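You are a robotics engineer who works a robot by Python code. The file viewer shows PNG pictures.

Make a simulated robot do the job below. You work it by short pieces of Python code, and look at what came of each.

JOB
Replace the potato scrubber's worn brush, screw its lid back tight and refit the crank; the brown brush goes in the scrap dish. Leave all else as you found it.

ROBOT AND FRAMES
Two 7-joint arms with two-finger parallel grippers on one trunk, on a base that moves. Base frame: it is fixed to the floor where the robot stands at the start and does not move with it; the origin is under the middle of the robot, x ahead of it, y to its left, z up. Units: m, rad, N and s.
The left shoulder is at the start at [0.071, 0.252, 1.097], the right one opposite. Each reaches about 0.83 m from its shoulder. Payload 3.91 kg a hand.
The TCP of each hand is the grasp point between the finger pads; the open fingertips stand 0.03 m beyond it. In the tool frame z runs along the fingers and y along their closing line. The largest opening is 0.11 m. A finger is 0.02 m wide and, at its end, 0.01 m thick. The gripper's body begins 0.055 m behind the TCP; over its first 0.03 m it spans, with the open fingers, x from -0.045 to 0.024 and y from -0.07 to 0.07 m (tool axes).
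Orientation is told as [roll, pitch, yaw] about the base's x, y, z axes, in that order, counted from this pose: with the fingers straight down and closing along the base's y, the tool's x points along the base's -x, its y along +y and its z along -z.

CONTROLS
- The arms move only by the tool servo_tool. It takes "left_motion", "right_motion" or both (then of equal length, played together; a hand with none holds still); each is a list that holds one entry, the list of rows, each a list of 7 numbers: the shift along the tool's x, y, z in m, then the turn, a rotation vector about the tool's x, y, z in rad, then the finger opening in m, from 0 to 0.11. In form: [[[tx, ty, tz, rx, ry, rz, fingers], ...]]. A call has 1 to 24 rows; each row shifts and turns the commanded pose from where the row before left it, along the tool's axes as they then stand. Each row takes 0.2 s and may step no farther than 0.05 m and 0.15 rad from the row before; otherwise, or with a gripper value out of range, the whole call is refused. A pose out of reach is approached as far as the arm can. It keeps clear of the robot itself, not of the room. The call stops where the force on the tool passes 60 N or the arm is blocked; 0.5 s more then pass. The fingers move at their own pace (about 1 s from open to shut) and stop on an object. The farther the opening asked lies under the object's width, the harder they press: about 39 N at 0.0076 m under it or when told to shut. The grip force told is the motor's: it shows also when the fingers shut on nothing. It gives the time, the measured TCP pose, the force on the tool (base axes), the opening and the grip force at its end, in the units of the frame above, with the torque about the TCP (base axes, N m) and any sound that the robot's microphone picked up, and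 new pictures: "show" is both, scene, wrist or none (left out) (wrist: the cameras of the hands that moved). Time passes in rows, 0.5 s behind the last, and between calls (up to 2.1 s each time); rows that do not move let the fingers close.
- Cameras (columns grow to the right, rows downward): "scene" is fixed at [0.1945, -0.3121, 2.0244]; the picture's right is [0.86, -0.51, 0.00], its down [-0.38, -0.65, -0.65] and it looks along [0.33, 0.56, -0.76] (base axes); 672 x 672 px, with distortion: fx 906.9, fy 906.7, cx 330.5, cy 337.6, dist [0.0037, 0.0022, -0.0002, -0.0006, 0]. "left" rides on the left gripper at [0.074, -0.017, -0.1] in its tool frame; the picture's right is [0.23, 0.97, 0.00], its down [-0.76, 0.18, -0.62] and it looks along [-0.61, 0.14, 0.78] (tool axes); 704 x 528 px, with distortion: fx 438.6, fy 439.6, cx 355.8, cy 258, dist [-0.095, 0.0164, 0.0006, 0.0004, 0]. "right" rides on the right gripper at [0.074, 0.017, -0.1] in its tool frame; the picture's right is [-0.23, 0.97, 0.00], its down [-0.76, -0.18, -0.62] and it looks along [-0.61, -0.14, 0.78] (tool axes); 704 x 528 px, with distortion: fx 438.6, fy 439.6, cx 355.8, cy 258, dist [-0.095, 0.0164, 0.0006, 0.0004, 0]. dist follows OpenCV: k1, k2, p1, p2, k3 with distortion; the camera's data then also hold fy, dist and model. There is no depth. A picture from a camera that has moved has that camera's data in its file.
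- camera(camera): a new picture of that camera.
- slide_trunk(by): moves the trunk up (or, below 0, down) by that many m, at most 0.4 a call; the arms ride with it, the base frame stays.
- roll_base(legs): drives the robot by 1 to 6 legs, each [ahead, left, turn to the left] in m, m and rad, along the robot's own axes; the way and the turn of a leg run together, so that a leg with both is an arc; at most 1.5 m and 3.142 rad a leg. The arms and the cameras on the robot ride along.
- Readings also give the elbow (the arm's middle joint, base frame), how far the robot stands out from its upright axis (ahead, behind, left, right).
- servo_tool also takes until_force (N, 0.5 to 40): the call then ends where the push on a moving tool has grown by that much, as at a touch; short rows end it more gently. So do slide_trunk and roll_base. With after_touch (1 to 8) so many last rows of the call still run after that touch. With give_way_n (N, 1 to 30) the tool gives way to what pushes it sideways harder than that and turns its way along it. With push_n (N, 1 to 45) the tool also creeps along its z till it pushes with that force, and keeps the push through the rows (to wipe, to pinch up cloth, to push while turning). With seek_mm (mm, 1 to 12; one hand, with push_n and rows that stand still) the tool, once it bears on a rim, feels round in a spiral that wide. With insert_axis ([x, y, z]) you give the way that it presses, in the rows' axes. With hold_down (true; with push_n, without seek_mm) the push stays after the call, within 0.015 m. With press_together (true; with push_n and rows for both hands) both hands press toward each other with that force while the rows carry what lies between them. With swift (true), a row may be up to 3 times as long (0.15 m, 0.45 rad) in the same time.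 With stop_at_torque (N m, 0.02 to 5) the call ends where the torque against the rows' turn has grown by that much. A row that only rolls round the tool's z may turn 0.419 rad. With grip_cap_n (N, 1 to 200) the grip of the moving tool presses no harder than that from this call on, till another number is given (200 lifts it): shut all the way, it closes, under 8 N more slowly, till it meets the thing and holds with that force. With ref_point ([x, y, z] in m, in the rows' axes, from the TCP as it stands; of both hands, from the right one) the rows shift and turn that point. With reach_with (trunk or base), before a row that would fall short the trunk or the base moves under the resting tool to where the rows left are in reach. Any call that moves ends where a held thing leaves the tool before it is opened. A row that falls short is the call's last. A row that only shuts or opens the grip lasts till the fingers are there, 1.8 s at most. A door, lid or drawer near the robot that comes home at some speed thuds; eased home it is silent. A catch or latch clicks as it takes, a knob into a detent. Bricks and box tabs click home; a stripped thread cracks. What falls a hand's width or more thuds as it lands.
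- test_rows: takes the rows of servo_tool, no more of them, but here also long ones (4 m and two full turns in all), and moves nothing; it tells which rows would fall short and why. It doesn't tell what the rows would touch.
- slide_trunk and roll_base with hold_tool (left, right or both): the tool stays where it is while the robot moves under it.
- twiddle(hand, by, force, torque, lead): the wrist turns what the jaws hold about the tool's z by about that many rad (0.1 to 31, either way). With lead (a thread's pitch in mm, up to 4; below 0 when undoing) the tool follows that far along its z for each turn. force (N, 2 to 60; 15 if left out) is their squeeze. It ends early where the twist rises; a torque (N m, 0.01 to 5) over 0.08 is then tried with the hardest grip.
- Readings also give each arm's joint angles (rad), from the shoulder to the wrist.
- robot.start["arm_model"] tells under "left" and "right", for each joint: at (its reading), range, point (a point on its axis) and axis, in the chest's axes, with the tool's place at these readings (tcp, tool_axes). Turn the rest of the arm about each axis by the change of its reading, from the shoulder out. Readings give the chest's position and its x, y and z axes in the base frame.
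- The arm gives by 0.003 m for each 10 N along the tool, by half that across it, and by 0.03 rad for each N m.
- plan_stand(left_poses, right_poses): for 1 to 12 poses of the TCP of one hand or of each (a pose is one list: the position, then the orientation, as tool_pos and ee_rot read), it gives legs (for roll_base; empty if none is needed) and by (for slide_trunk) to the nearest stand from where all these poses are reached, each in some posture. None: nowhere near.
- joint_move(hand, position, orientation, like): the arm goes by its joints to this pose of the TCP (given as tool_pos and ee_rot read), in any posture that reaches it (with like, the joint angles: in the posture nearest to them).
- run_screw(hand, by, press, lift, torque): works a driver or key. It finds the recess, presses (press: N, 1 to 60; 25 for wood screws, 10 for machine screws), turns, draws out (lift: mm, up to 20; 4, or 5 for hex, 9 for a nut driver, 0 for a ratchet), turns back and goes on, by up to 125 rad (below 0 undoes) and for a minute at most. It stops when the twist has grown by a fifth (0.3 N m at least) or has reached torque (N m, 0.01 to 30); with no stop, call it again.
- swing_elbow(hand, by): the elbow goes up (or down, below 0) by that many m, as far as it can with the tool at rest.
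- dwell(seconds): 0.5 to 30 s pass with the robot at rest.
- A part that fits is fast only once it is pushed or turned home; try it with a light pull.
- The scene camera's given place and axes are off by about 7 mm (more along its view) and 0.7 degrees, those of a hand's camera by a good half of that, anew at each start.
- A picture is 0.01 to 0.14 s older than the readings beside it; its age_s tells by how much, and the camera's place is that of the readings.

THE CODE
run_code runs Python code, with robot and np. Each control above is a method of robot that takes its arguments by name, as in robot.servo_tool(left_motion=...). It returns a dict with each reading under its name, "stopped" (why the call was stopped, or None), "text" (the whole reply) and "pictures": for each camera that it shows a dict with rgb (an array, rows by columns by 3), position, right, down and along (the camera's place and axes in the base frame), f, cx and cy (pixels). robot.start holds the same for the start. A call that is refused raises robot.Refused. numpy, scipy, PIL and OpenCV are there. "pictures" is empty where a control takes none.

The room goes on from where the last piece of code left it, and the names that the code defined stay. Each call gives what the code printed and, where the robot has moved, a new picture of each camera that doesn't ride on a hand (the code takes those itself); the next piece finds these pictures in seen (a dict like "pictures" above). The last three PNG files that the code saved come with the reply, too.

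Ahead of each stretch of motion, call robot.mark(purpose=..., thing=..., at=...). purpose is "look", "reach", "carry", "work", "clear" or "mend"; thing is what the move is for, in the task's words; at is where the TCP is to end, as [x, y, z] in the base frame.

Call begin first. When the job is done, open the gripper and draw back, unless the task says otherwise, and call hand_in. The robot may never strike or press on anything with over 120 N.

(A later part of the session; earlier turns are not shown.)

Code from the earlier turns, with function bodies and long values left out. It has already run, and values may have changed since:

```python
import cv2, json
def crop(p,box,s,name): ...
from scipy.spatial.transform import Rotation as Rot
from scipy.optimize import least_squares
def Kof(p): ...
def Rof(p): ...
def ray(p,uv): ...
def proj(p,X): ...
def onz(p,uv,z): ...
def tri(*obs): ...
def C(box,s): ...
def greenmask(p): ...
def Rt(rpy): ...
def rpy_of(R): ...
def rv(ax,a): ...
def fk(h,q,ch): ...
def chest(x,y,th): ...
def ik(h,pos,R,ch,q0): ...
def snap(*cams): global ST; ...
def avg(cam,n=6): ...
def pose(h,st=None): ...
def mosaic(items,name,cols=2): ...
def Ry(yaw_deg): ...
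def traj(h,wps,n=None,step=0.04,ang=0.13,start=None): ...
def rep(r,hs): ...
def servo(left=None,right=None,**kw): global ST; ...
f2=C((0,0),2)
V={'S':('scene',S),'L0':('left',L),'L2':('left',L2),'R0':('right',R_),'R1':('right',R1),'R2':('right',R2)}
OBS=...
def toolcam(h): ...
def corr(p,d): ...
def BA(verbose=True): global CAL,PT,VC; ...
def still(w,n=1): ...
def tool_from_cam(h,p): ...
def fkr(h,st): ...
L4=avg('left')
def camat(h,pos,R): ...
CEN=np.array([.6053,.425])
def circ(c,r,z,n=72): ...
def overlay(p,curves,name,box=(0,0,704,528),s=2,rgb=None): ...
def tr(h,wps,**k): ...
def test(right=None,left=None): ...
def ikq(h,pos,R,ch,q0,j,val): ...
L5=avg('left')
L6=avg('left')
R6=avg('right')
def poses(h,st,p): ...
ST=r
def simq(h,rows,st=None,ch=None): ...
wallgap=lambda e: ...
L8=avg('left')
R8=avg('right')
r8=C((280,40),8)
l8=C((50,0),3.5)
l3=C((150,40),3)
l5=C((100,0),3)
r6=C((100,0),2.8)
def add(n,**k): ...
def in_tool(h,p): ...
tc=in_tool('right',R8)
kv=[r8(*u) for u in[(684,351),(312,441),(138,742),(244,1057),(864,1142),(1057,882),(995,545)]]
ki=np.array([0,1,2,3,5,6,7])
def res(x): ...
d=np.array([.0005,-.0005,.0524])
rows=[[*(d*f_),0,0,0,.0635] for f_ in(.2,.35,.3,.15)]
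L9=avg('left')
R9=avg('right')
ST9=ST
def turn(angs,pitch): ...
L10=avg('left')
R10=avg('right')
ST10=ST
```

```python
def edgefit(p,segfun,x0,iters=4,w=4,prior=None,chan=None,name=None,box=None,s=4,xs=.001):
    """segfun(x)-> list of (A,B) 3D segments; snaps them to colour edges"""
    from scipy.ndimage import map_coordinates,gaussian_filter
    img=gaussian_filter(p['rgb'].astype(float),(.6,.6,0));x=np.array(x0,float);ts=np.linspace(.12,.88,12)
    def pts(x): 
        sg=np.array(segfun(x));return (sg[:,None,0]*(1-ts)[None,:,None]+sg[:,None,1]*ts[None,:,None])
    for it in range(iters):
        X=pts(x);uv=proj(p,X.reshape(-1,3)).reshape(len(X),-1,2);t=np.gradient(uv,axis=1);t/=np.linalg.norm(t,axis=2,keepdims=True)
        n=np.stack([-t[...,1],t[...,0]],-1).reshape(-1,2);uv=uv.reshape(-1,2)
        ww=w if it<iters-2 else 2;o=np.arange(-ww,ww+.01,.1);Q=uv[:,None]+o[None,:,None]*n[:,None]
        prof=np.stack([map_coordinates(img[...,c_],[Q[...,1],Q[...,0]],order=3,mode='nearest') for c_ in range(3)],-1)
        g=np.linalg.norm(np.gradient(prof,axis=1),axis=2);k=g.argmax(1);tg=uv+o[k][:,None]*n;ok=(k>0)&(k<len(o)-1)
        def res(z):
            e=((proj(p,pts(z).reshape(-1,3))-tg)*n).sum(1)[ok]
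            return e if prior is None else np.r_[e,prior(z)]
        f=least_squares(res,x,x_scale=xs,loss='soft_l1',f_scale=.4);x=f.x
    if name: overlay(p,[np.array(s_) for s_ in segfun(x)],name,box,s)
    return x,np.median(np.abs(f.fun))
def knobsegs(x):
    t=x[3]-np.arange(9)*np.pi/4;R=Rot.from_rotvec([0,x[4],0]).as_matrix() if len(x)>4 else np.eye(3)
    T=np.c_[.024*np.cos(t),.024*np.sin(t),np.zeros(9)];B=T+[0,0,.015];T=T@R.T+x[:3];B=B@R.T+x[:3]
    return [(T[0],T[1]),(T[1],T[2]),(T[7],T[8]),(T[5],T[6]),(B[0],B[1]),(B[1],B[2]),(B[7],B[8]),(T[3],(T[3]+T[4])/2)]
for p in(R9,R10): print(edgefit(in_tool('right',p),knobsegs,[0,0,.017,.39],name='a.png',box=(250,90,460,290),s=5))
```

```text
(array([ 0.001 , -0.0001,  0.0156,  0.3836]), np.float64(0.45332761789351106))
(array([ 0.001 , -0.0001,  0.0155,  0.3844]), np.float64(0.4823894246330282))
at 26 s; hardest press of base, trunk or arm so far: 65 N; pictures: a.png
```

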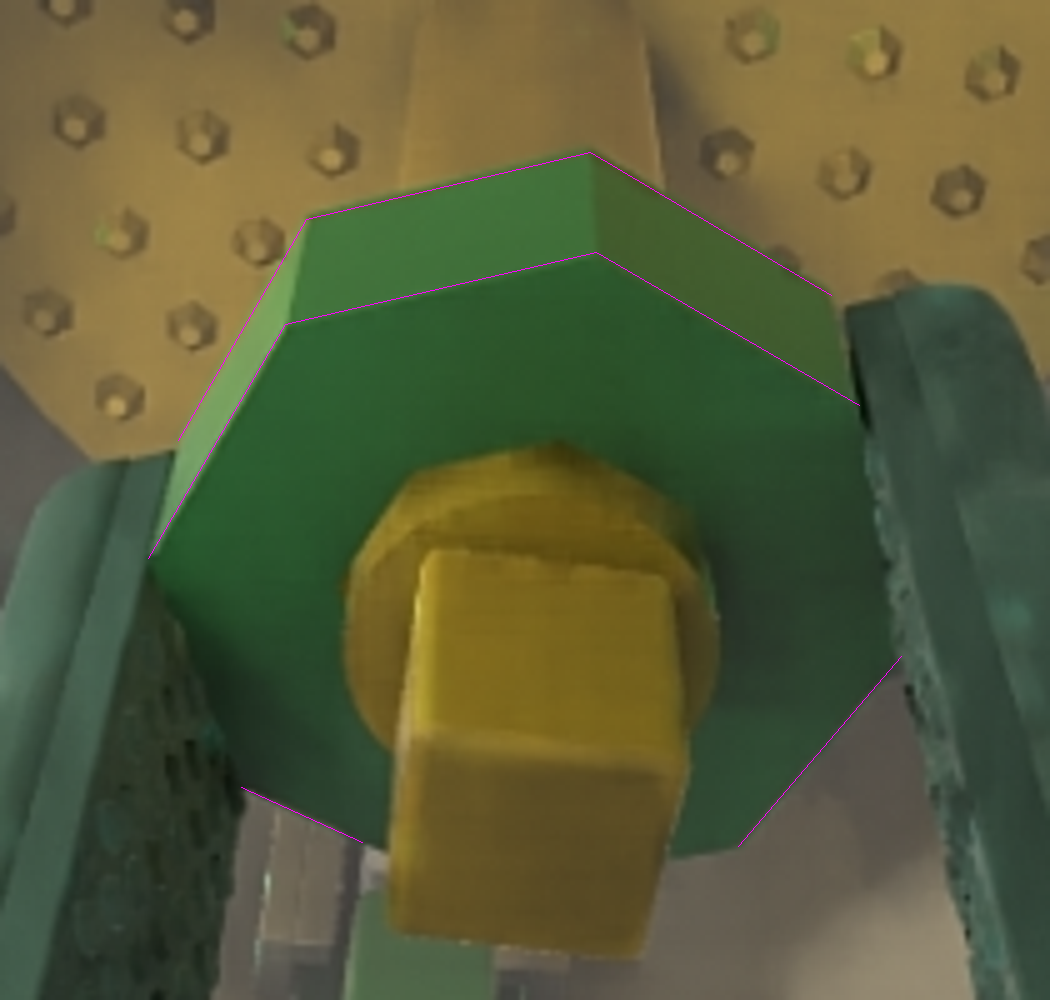

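```python
REF=[.0007,.0002,0]
rows=turn([-.148]*24,.0032)
p,R=pose('right');s_=R.T@np.array([.0009,.0005,0]);rows[0][0]+=float(s_[0]);rows[0][1]+=float(s_[1])
for w in rows[-6:]: w[2]-=.00025
print(robot.test_rows(right_motion=[rows])['text'])
r=servo(right=rows,ref_point=REF,stop_at_torque=1.5)
L11=avg('left');R11=avg('right');ST11=ST
crop(L11,(50,0,400,300),3.5,'a.png');crop(R11,(150,40,550,340),3,'b.png')
poses('right',ST11,R11)
```

```text
every row is in reach
t 30.8 stopped: None
  right [0.6033, 0.4243, 1.0007] [   0.     -0.11 -126.22] F [-3.0, -2.2, -7.2] T [0.09, -0.05, -0.04] w 0.0437 38.5 q [2.203, -0.112, -1.403, 1.499, 1.672, -1.735, -2.443]
  * right joints allow a turn about the tool's z of [5.585, -0.524]
  * hardest press of base, trunk or arm so far 65 N
  * stops so far 2
left frame diff 1.787830363292011
right frame diff 3.439330270029844
right [0.6033 0.4243 1.0007] [0.6034 0.4231 0.999 ] [0.6049 0.4247 1.0018]
at 31 s; hardest press of base, trunk or arm so far: 65 N; pictures: scene, a.png, b.png
```

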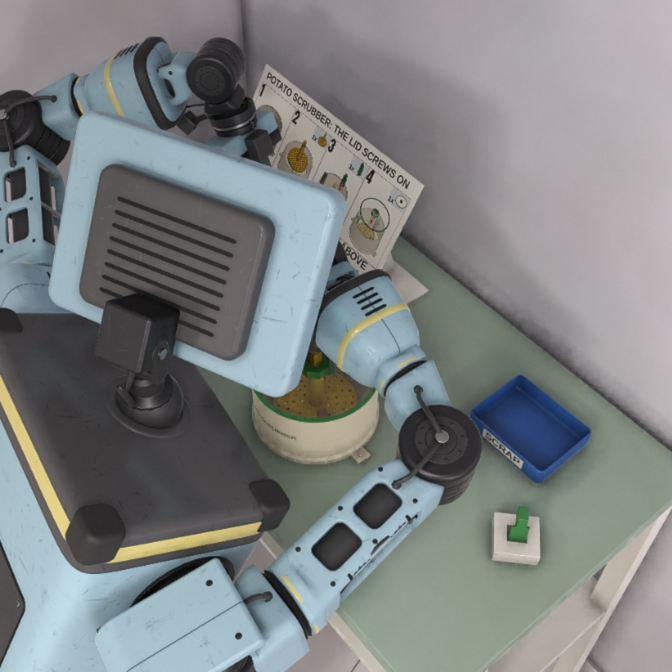

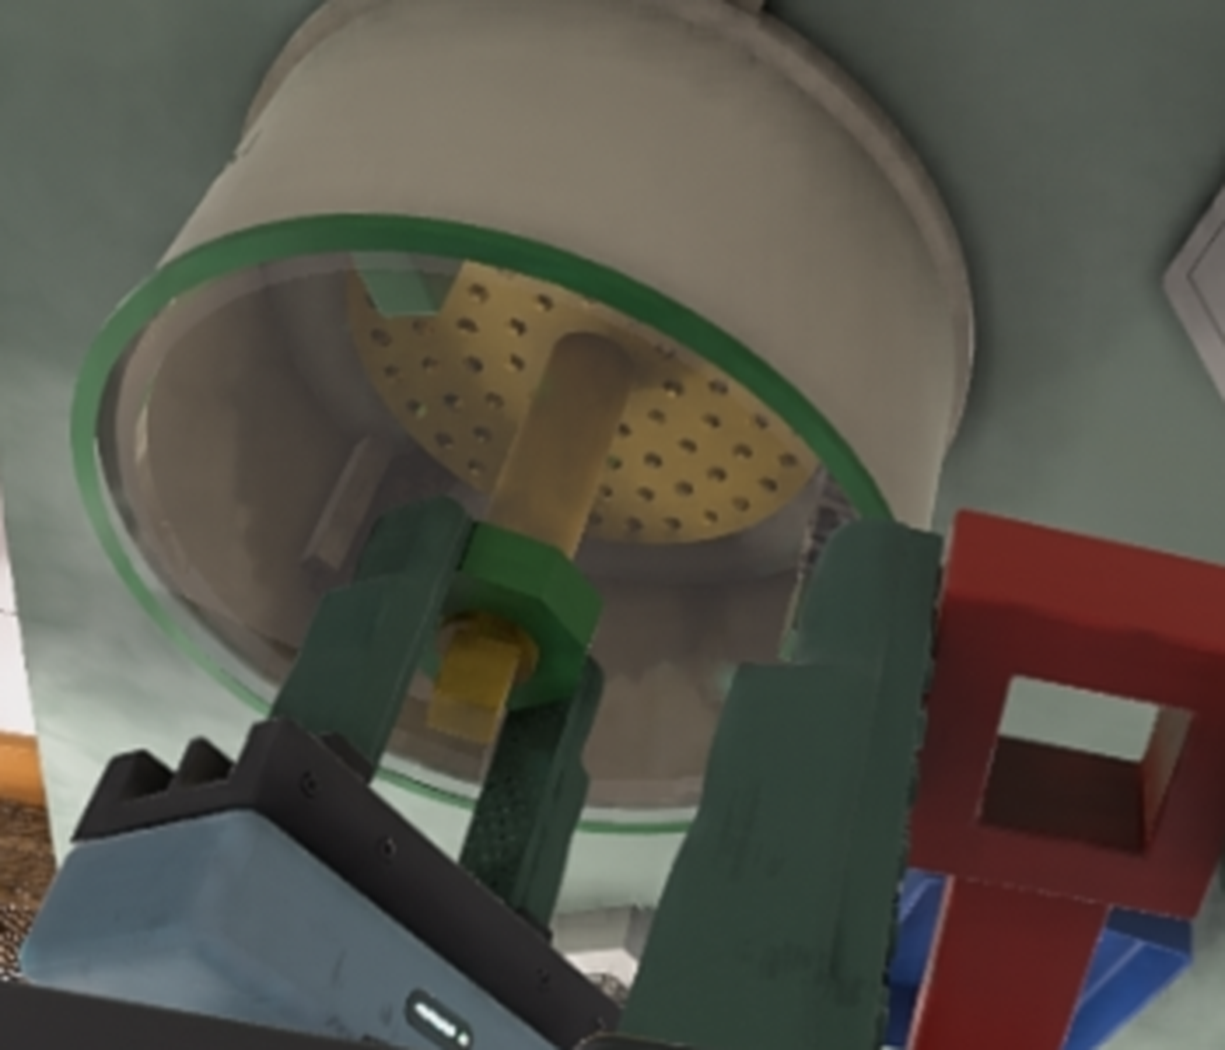

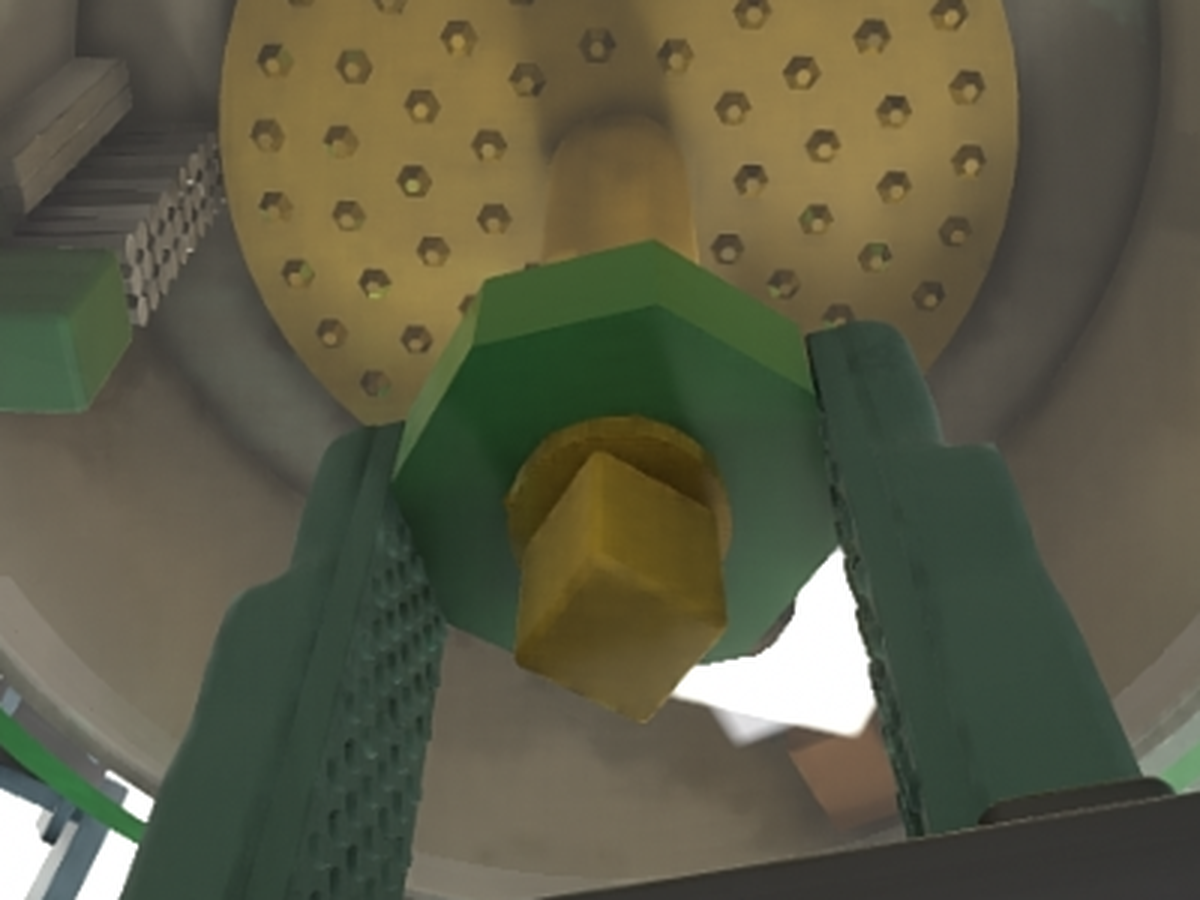

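```python
p,R=pose('right');s_=R.T@np.array([-.0008,-.0005,-.0019])+[.0007,.0003,0]
rows=[[*map(float,s_),0,0,0,0]]+still(.058,1)
ang=np.array([.5]+[1]*11+[.5]);ang=ang/ang.sum()*1.5*np.pi
rows+=[[0,0,0,0,0,float(a_),.058] for a_ in ang]+still(0,3)
print(len(rows),ang.max())
r=servo(right=rows)
R12=avg('right');ST12=ST;print(edgefit(in_tool('right',R12),knobsegs,[0,0,.0156,.39],name='a.png',box=(250,90,460,290),s=5));poses('right',ST12,R12)
```

```text
18 0.39269908169872414
t 35.3 stopped: None
  right [0.6051, 0.4247, 1.0012] [  0.17  -0.17 -36.61] F [0.6, -0.3, 0.6] T [-0.02, 0.16, 0.04] w 0.044 39.1 q [2.428, -0.101, -1.642, 1.501, 1.908, -1.492, 2.222]
  * left_mean force [0.12, 0.0, -0.58]
  * right_mean force [-0.19, 0.31, 0.15]
  * right joints allow a turn about the tool's z of [0.873, -5.236]
  * hardest press of base, trunk or arm so far 65 N
  * stops so far 2
right frame diff 1.3766823060146924
(array([-0.0003, -0.    ,  0.0158,  0.401 ]), np.float64(0.48363124807047886))
right [0.6051 0.4247 1.0012] [0.6044 0.4252 1.0009] [0.6049 0.4259 1.0005]
at 35 s; hardest press of base, trunk or arm so far: 65 N; pictures: scene, a.png
```

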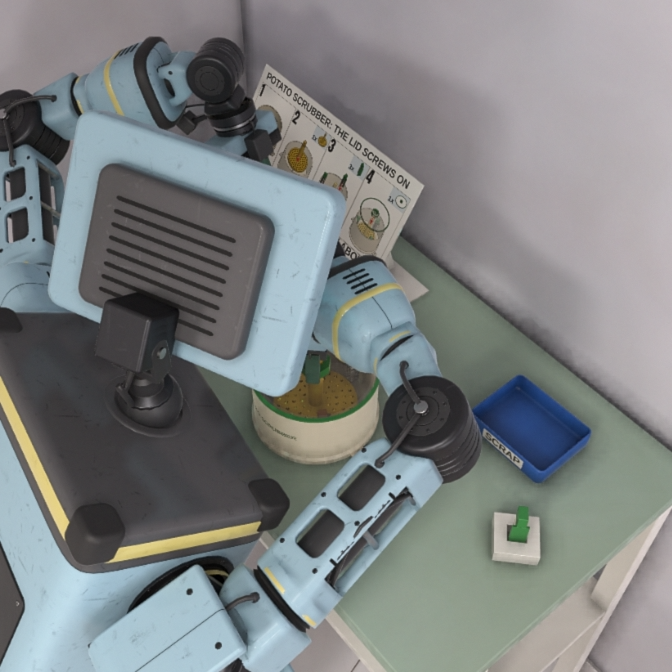

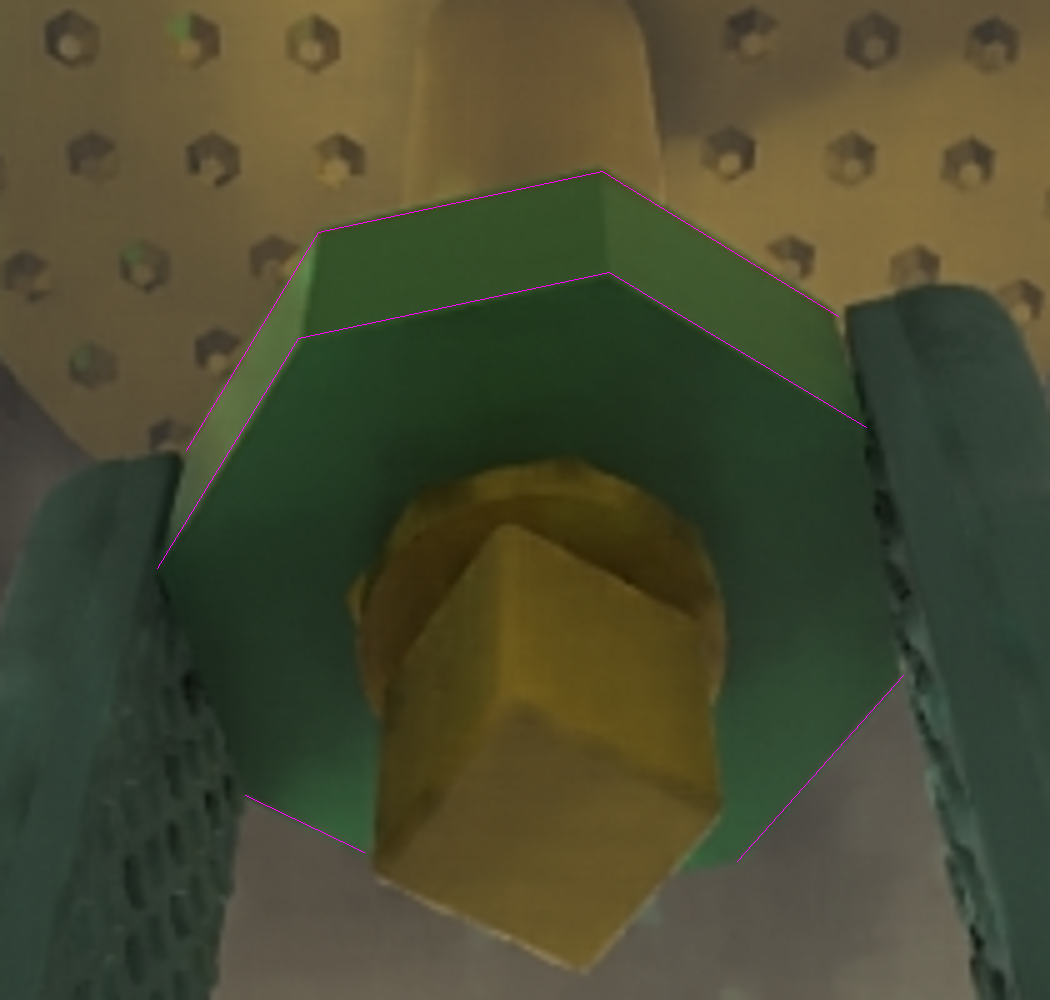

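```python
rows=turn([-.1]+[-.148]*11,.003)
for w in rows[:6]: w[2]-=.00025
r=servo(right=rows,ref_point=[-.0003,.0003,0],stop_at_torque=1.5)
L13=avg('left');R13=avg('right');ST13=ST
crop(L13,(50,0,400,300),3.5,'b.png')
print(edgefit(in_tool('right',R13),knobsegs,[0,0,.0156,.39],name='a.png',box=(250,90,460,290),s=5));poses('right',ST13,R13)
```

```text
t 38.1 stopped: None
  right [0.604, 0.4255, 1.0022] [ 0.17 -0.11 62.85] F [-2.2, 2.3, -4.1] T [0.03, 0.08, -0.04] w 0.044 38.2 q [2.314, -0.098, -1.518, 1.497, 1.791, -1.613, 0.517]
  * right joints allow a turn about the tool's z of [2.618, -3.491]
  * hardest press of base, trunk or arm so far 65 N
  * stops so far 2
left frame diff 0.8382573964072544
right frame diff 7.3056335729453625
(array([-0.0003, -0.    ,  0.0158,  0.4024]), np.float64(0.48196363528016917))
right [0.604  0.4255 1.0022] [0.605  0.4262 1.0021] [0.6059 0.425  1.0014]
at 38 s; hardest press of base, trunk or arm so far: 65 N; pictures: scene, b.png, a.png
```

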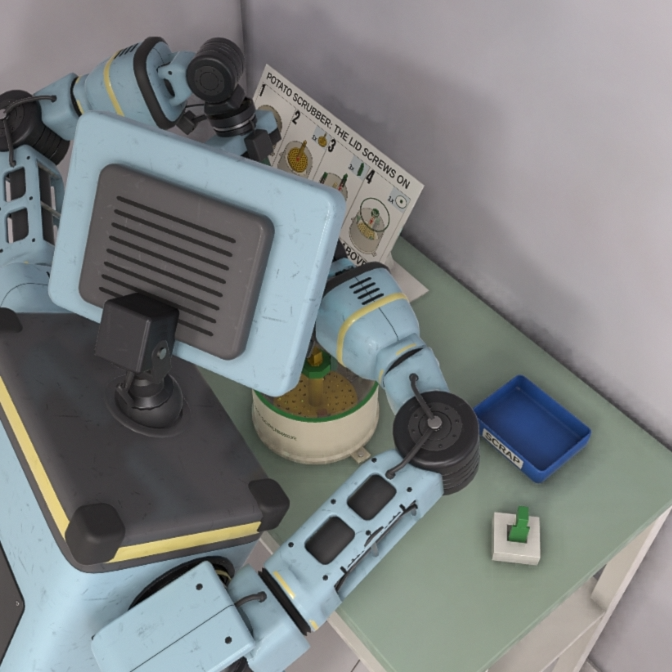

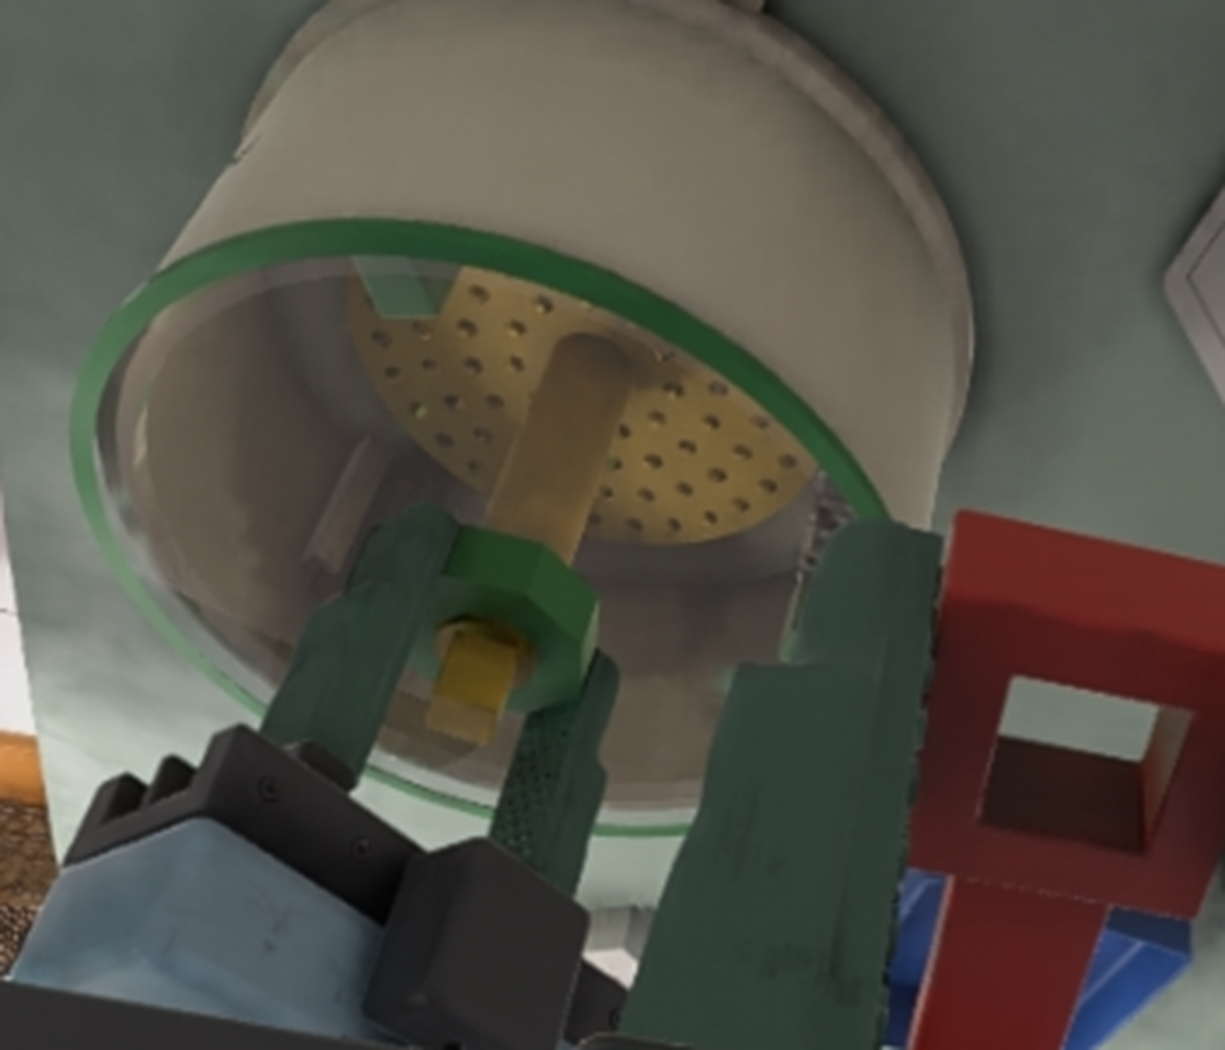

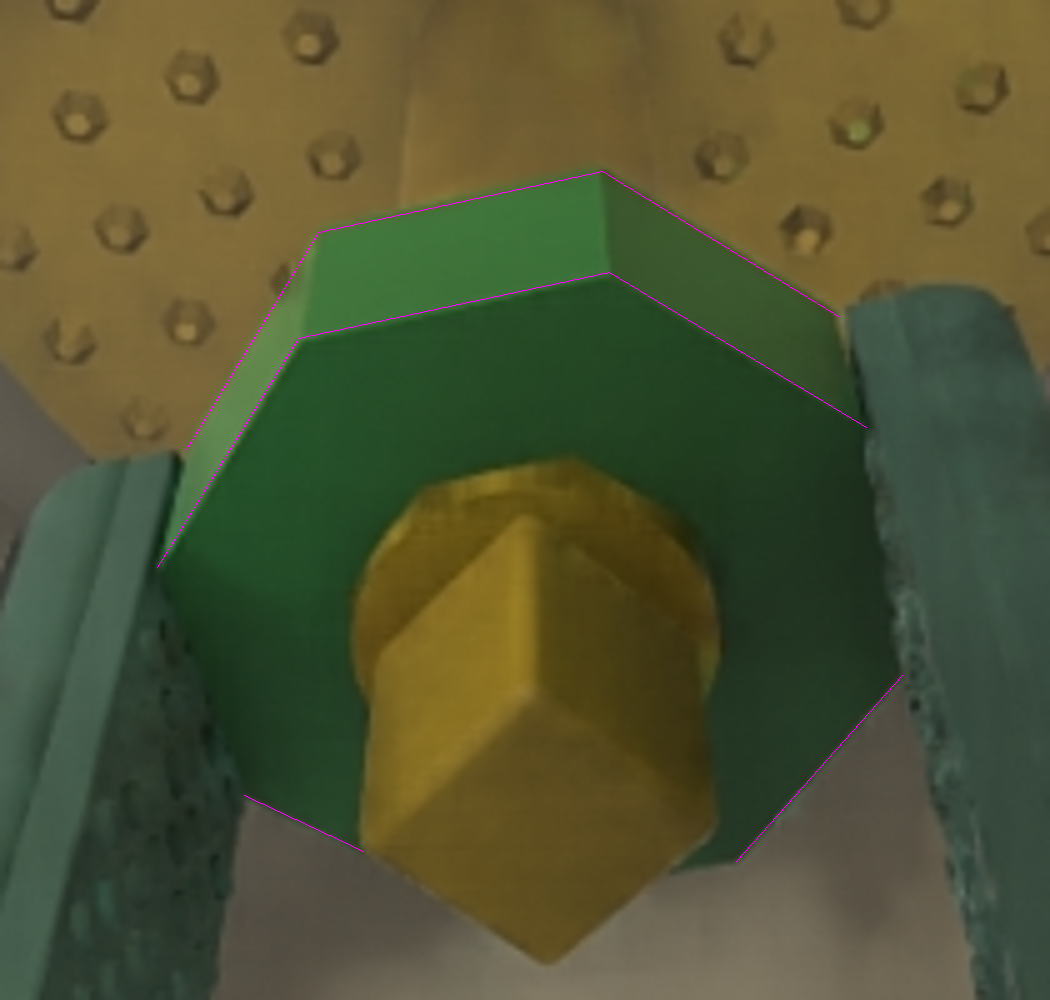

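```python
Lc=VC['L8']
def withrgb(c_,p): q=dict(c_);q['rgb']=p['rgb'];return q
def arcs(c,r,z,a0,a1,n):
    t=np.radians(np.linspace(a0,a1,n+1));P_=np.c_[c[0]+r*np.cos(t),c[1]+r*np.sin(t),np.full(n+1,z)];return list(zip(P_[:-1],P_[1:]))
def shift(p0,p1,box):
    g=[cv2.GaussianBlur(p['rgb'][box[1]:box[3],box[0]:box[2]].astype(np.float32).mean(2),(0,0),.7) for p in(p0,p1)]
    W=np.eye(2,3,dtype=np.float32);cc,W=cv2.findTransformECC(g[0],g[1],W,cv2.MOTION_TRANSLATION,(3,100,1e-6),None,1);return W[:,2],round(cc,3)
def rimy(p,x):
    col=p['rgb'][45:75,x-4:x+5].astype(float).mean(1);g=col[:,0]/col[:,1];hi,lo=g[:6].mean(),np.sort(g)[:4].mean();k=np.argmax(g<(hi+lo)/2);return 45+k-1+(g[k-1]-(hi+lo)/2)/(g[k-1]-g[k])
X=onz(Lc,(155,59),.964);ppm=(proj(Lc,X+[0,0,.001])-proj(Lc,X))[0];print(ppm)
for nm,p in[('0',L9),('.25',L10),('.81',L11),('1.09',L13)]:
    s1=shift(L9,p,(232,122,275,158));s2=shift(L9,p,(290,10,400,125));print(nm,s1,s2,rimy(p,155)-rimy(L9,155),(rimy(p,155)-rimy(L9,155)-s1[0][1])/ppm[1])
crop(R13,(0,0,704,380),2,'a.png');crop(R12,(0,0,704,380),2,'b.png')
print(ST13['text'])
```

```text
[-0.5086  0.8757]
0 (array([-0.,  0.], dtype=float32), 1.0) (array([-0., -0.], dtype=float32), 1.0) 0.0 -4.028401090509742e-09
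.25 (array([-0.8884, -0.0488], dtype=float32), 0.983) (array([-0.92  ,  0.0352], dtype=float32), 0.996) 0.7682943489624918 0.9330997711567843
.81 (array([-0.3936, -0.1114], dtype=float32), 0.885) (array([-0.414 , -0.1026], dtype=float32), 0.962) 2.064089822174772 2.4843469738501525
1.09 (array([-0.3444,  0.2143], dtype=float32), 0.898) (array([-0.4452,  0.2681], dtype=float32), 0.927) 3.358096964955948 3.5902044263976887
time: 38.1
left_tool_pos: [0.6344, 0.6438, 1.1456]
left_ee_rot: [0.004, -0.338, -1.187]
left_contact_force: [0.0, -0.3, -0.6]
left_torque: [-0.01, -0.02, 0.03]
left_gripper_width: 0.0293
left_grasp_force: 39.1
left_joint angles: [-0.105, 1.97, 1.117, 1.834, 2.187, -1.597, -0.51]
left_elbow: [0.3633, 0.853, 1.215]
right_tool_pos: [0.604, 0.4255, 1.0022]
right_ee_rot: [0.003, -0.002, 1.097]
right_contact_force: [-2.2, 2.3, -4.1]
right_torque: [0.03, 0.08, -0.04]
right_gripper_width: 0.044
right_grasp_force: 38.2
right_joint angles: [2.314, -0.098, -1.518, 1.497, 1.791, -1.613, 0.517]
right_elbow: [0.5893, 0.1156, 1.17]
right joints allow a turn about the tool's z of: [2.618, -3.491]
trunk travel left (down, up): [-0.362, 0.152]
robot x, y, heading: [0.1972, 0.307, 0.008]
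stands out: [0.494, 0.303, 0.622, 0.312]
chest position: [0.2515, 0.3039, 1.1073]
chest axes: [[0.8668, 0.0064, -0.4987], [-0.0075, 1.0, -0.0003], [0.4986, 0.004, 0.8668]]
hardest press of base, trunk or arm so far: 65 N
stops so far: 2
at 38 s; hardest press of base, trunk or arm so far: 65 N; pictures: a.png, b.png
```

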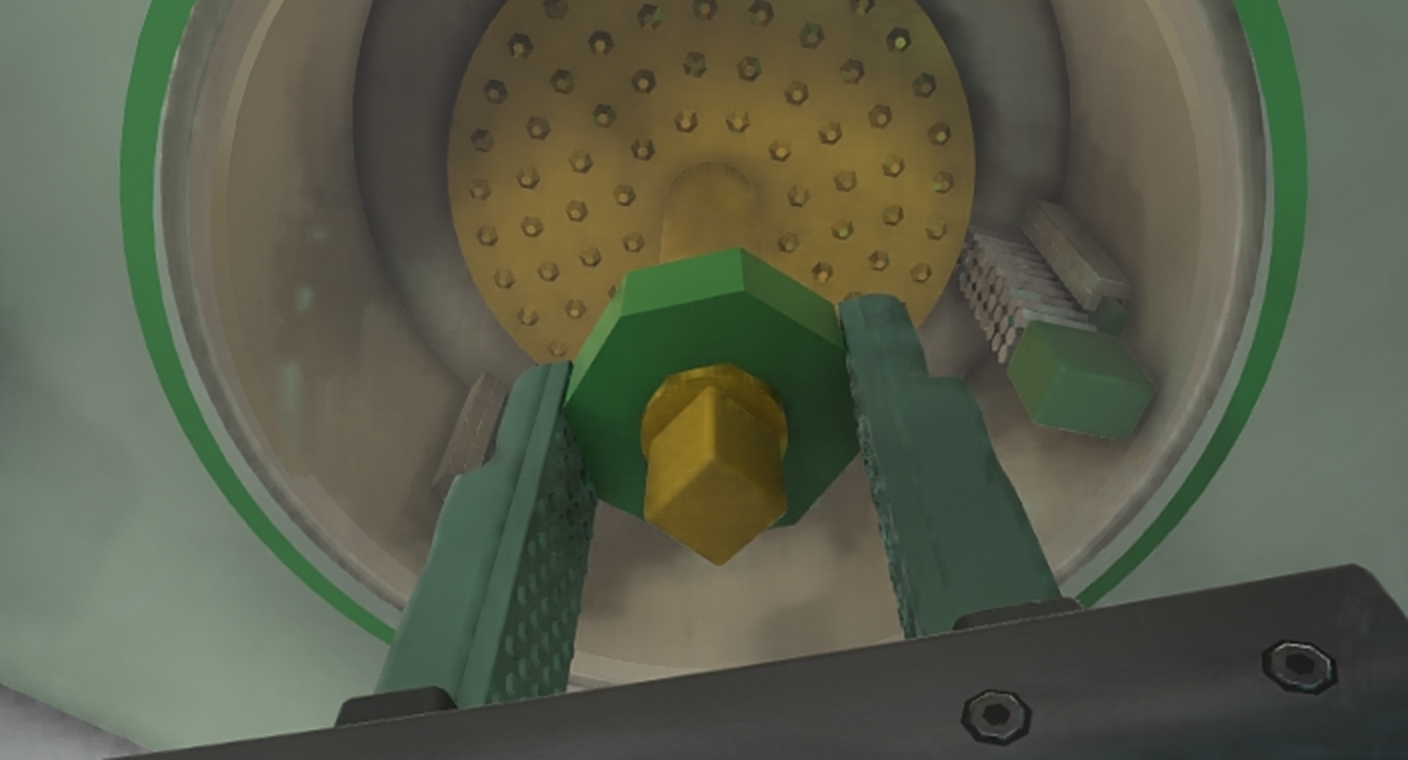

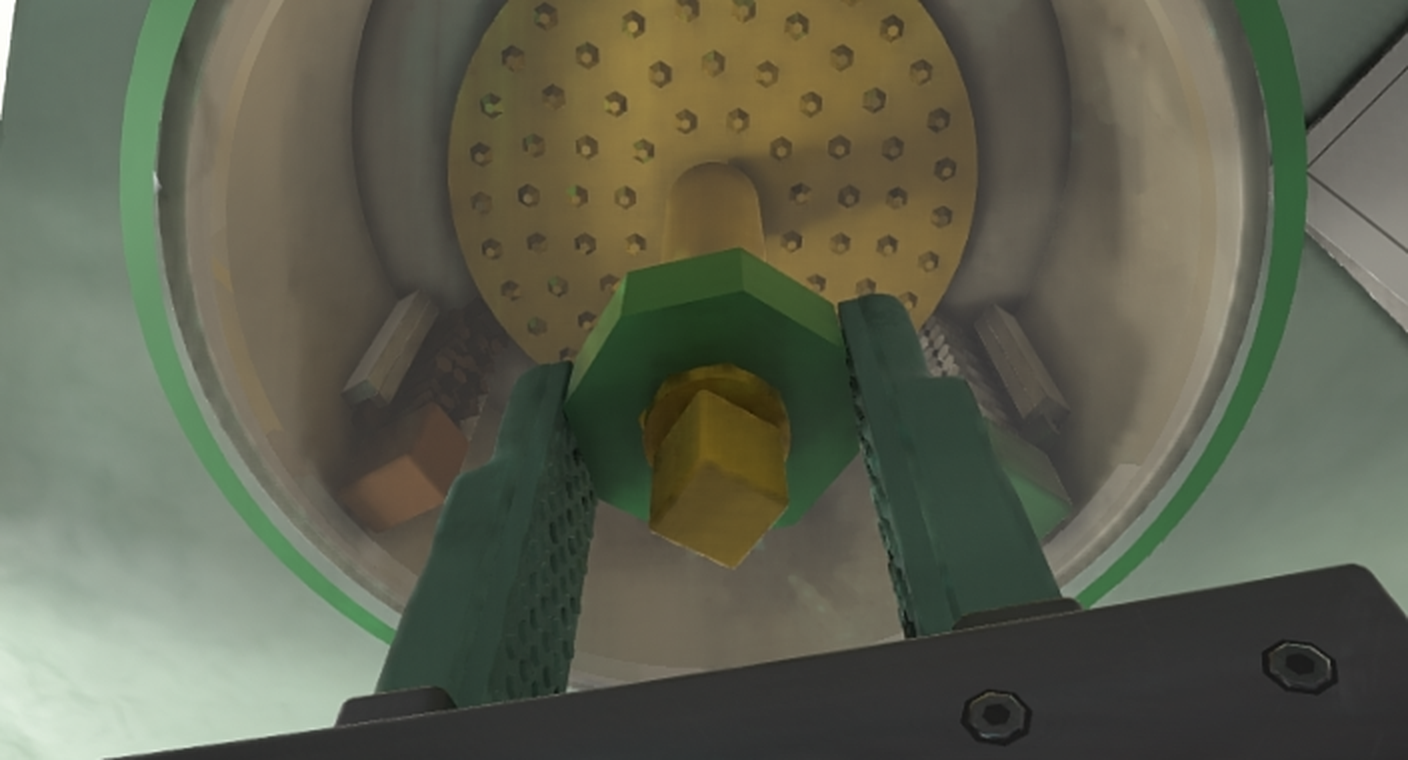

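```python
rows=turn([-.1]+[-.148]*9,.0032)
p,R=pose('right');s_=R.T@np.array([-.0005,.0005,0.0003]);rows[0][:3]=[float(x) for x in np.array(rows[0][:3])+s_]
r=servo(right=rows,ref_point=[-.0005,.0001,0],stop_at_torque=1.5)
L14=avg('left');R14=avg('right');ST14=ST
def rise(p):
    s1=shift(L9,p,(290,10,400,125));return (rimy(p,155)-rimy(L9,155)-s1[0][1])/ppm[1]
print('rise',rise(L14));poses('right',ST14,R14)
crop(R14,(0,0,704,380),2,'a.png')
```

```text
t 40.4 stopped: None
  right [0.6051, 0.426, 1.0043] [  0.06  -0.23 144.61] F [0.8, -0.3, -2.0] T [-0.02, 0.01, 0.0] w 0.044 39.1 q [2.251, -0.108, -1.445, 1.487, 1.724, -1.691, -0.901]
  * right joints allow a turn about the tool's z of [4.014, -2.094]
  * hardest press of base, trunk or arm so far 65 N
  * stops so far 2
left frame diff 2.118494067091368
right frame diff 7.526822737316345
rise 5.3302094593863405
right [0.6051 0.426  1.0043] [0.6053 0.4269 1.004 ] [0.6068 0.4251 1.0035]
at 40 s; hardest press of base, trunk or arm so far: 65 N; pictures: scene, a.png
```

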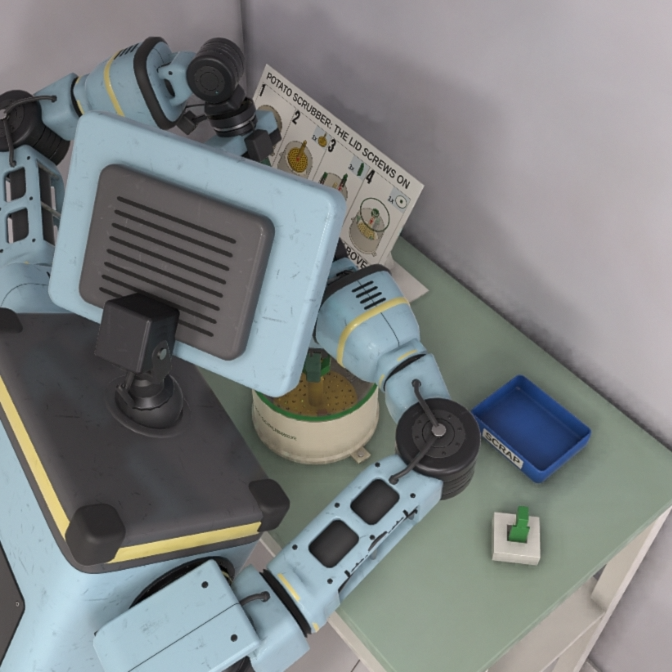

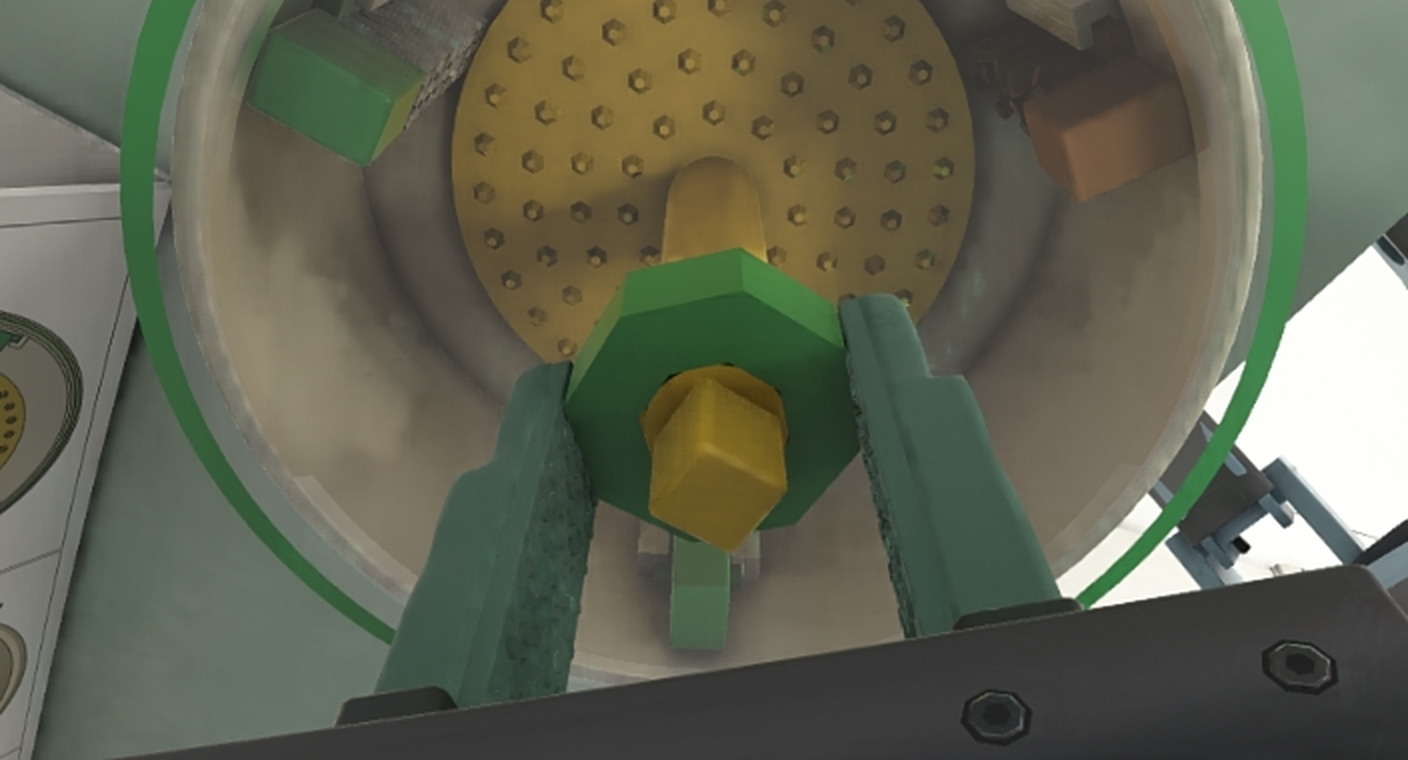

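```python
LIDP=np.array([.585,.175]);LY=100
robot.mark(purpose="carry",thing="lid",at=[*LIDP,.905])
p,R=pose('right');st0=(p+[0,0,.012],R,0)
wps=[([p[0],p[1],1.045],R,0),([p[0],p[1],1.078],R,0),([.60,.36,1.088],Ry(133),0),([.587,.215,1.06],Ry(108),0),([*LIDP,1.0],Ry(LY),0),([*LIDP,.935],Ry(LY),0)]
rows0=[[0,0,-.004,0,0,0,0]]*3
rows=traj('right',wps,start=st0,step=.032);t=robot.test_rows(right_motion=[rows0+rows])['text'];print(len(rows),t)
print([e.round(2) for q,e in simq('right',rows0+rows)][::3])
if 'every row' in t:
    r=servo(right=rows0,until_force=8)
    if not r['stopped'] and r['right_contact_force'][2]>-4:
        r=servo(right=rows)
        L15=avg('left');R15=avg('right');ST15=ST;poses('right',ST15,R15)
        crop(L15,(50,0,400,300),3.5,'b.png');crop(R15,(0,0,704,380),2,'a.png')
        print(edgefit(in_tool('right',R15),knobsegs,[0,0,.0156,.39]))
```

```text
15 every row is in reach
[array([0.59, 0.12, 1.15]), array([0.59, 0.12, 1.17]), array([0.59, 0.09, 1.2 ]), array([ 0.59, -0.  ,  1.19]), array([ 0.56, -0.09,  1.18]), array([ 0.55, -0.13,  1.13])]
t 41.5 stopped: None
  right [0.6051, 0.4256, 1.0166] [  0.06  -0.17 144.39] F [0.6, -1.0, -1.7] T [-0.01, 0.01, 0.02] w 0.044 38.7 q [2.269, -0.11, -1.426, 1.477, 1.738, -1.71, -0.901]
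  * right joints allow a turn about the tool's z of [4.014, -2.094]
  * hardest press of base, trunk or arm so far 65 N
  * stops so far 2
t 45.0 stopped: None
  right [0.5844, 0.1756, 0.9364] [  0.11   0.23 100.04] F [-0.3, 0.0, -1.8] T [0.01, 0.0, 0.02] w 0.044 38.5 q [2.199, 0.674, -1.592, 2.217, 1.667, -1.56, -0.199]
  * right joints allow a turn about the tool's z of [3.142, -2.793]
  * hardest press of base, trunk or arm so far 65 N
  * stops so far 2
left frame diff 4.847865193124426
right frame diff 7.3116597437442605
right [0.5844 0.1756 0.9364] [0.5851 0.1761 0.9365] [0.5841 0.1758 0.9362]
(array([-0.0003, -0.    ,  0.0158,  0.4014]), np.float64(0.45138639543850895))
at 45 s; hardest press of base, trunk or arm so far: 65 N; pictures: scene, b.png, a.png
```

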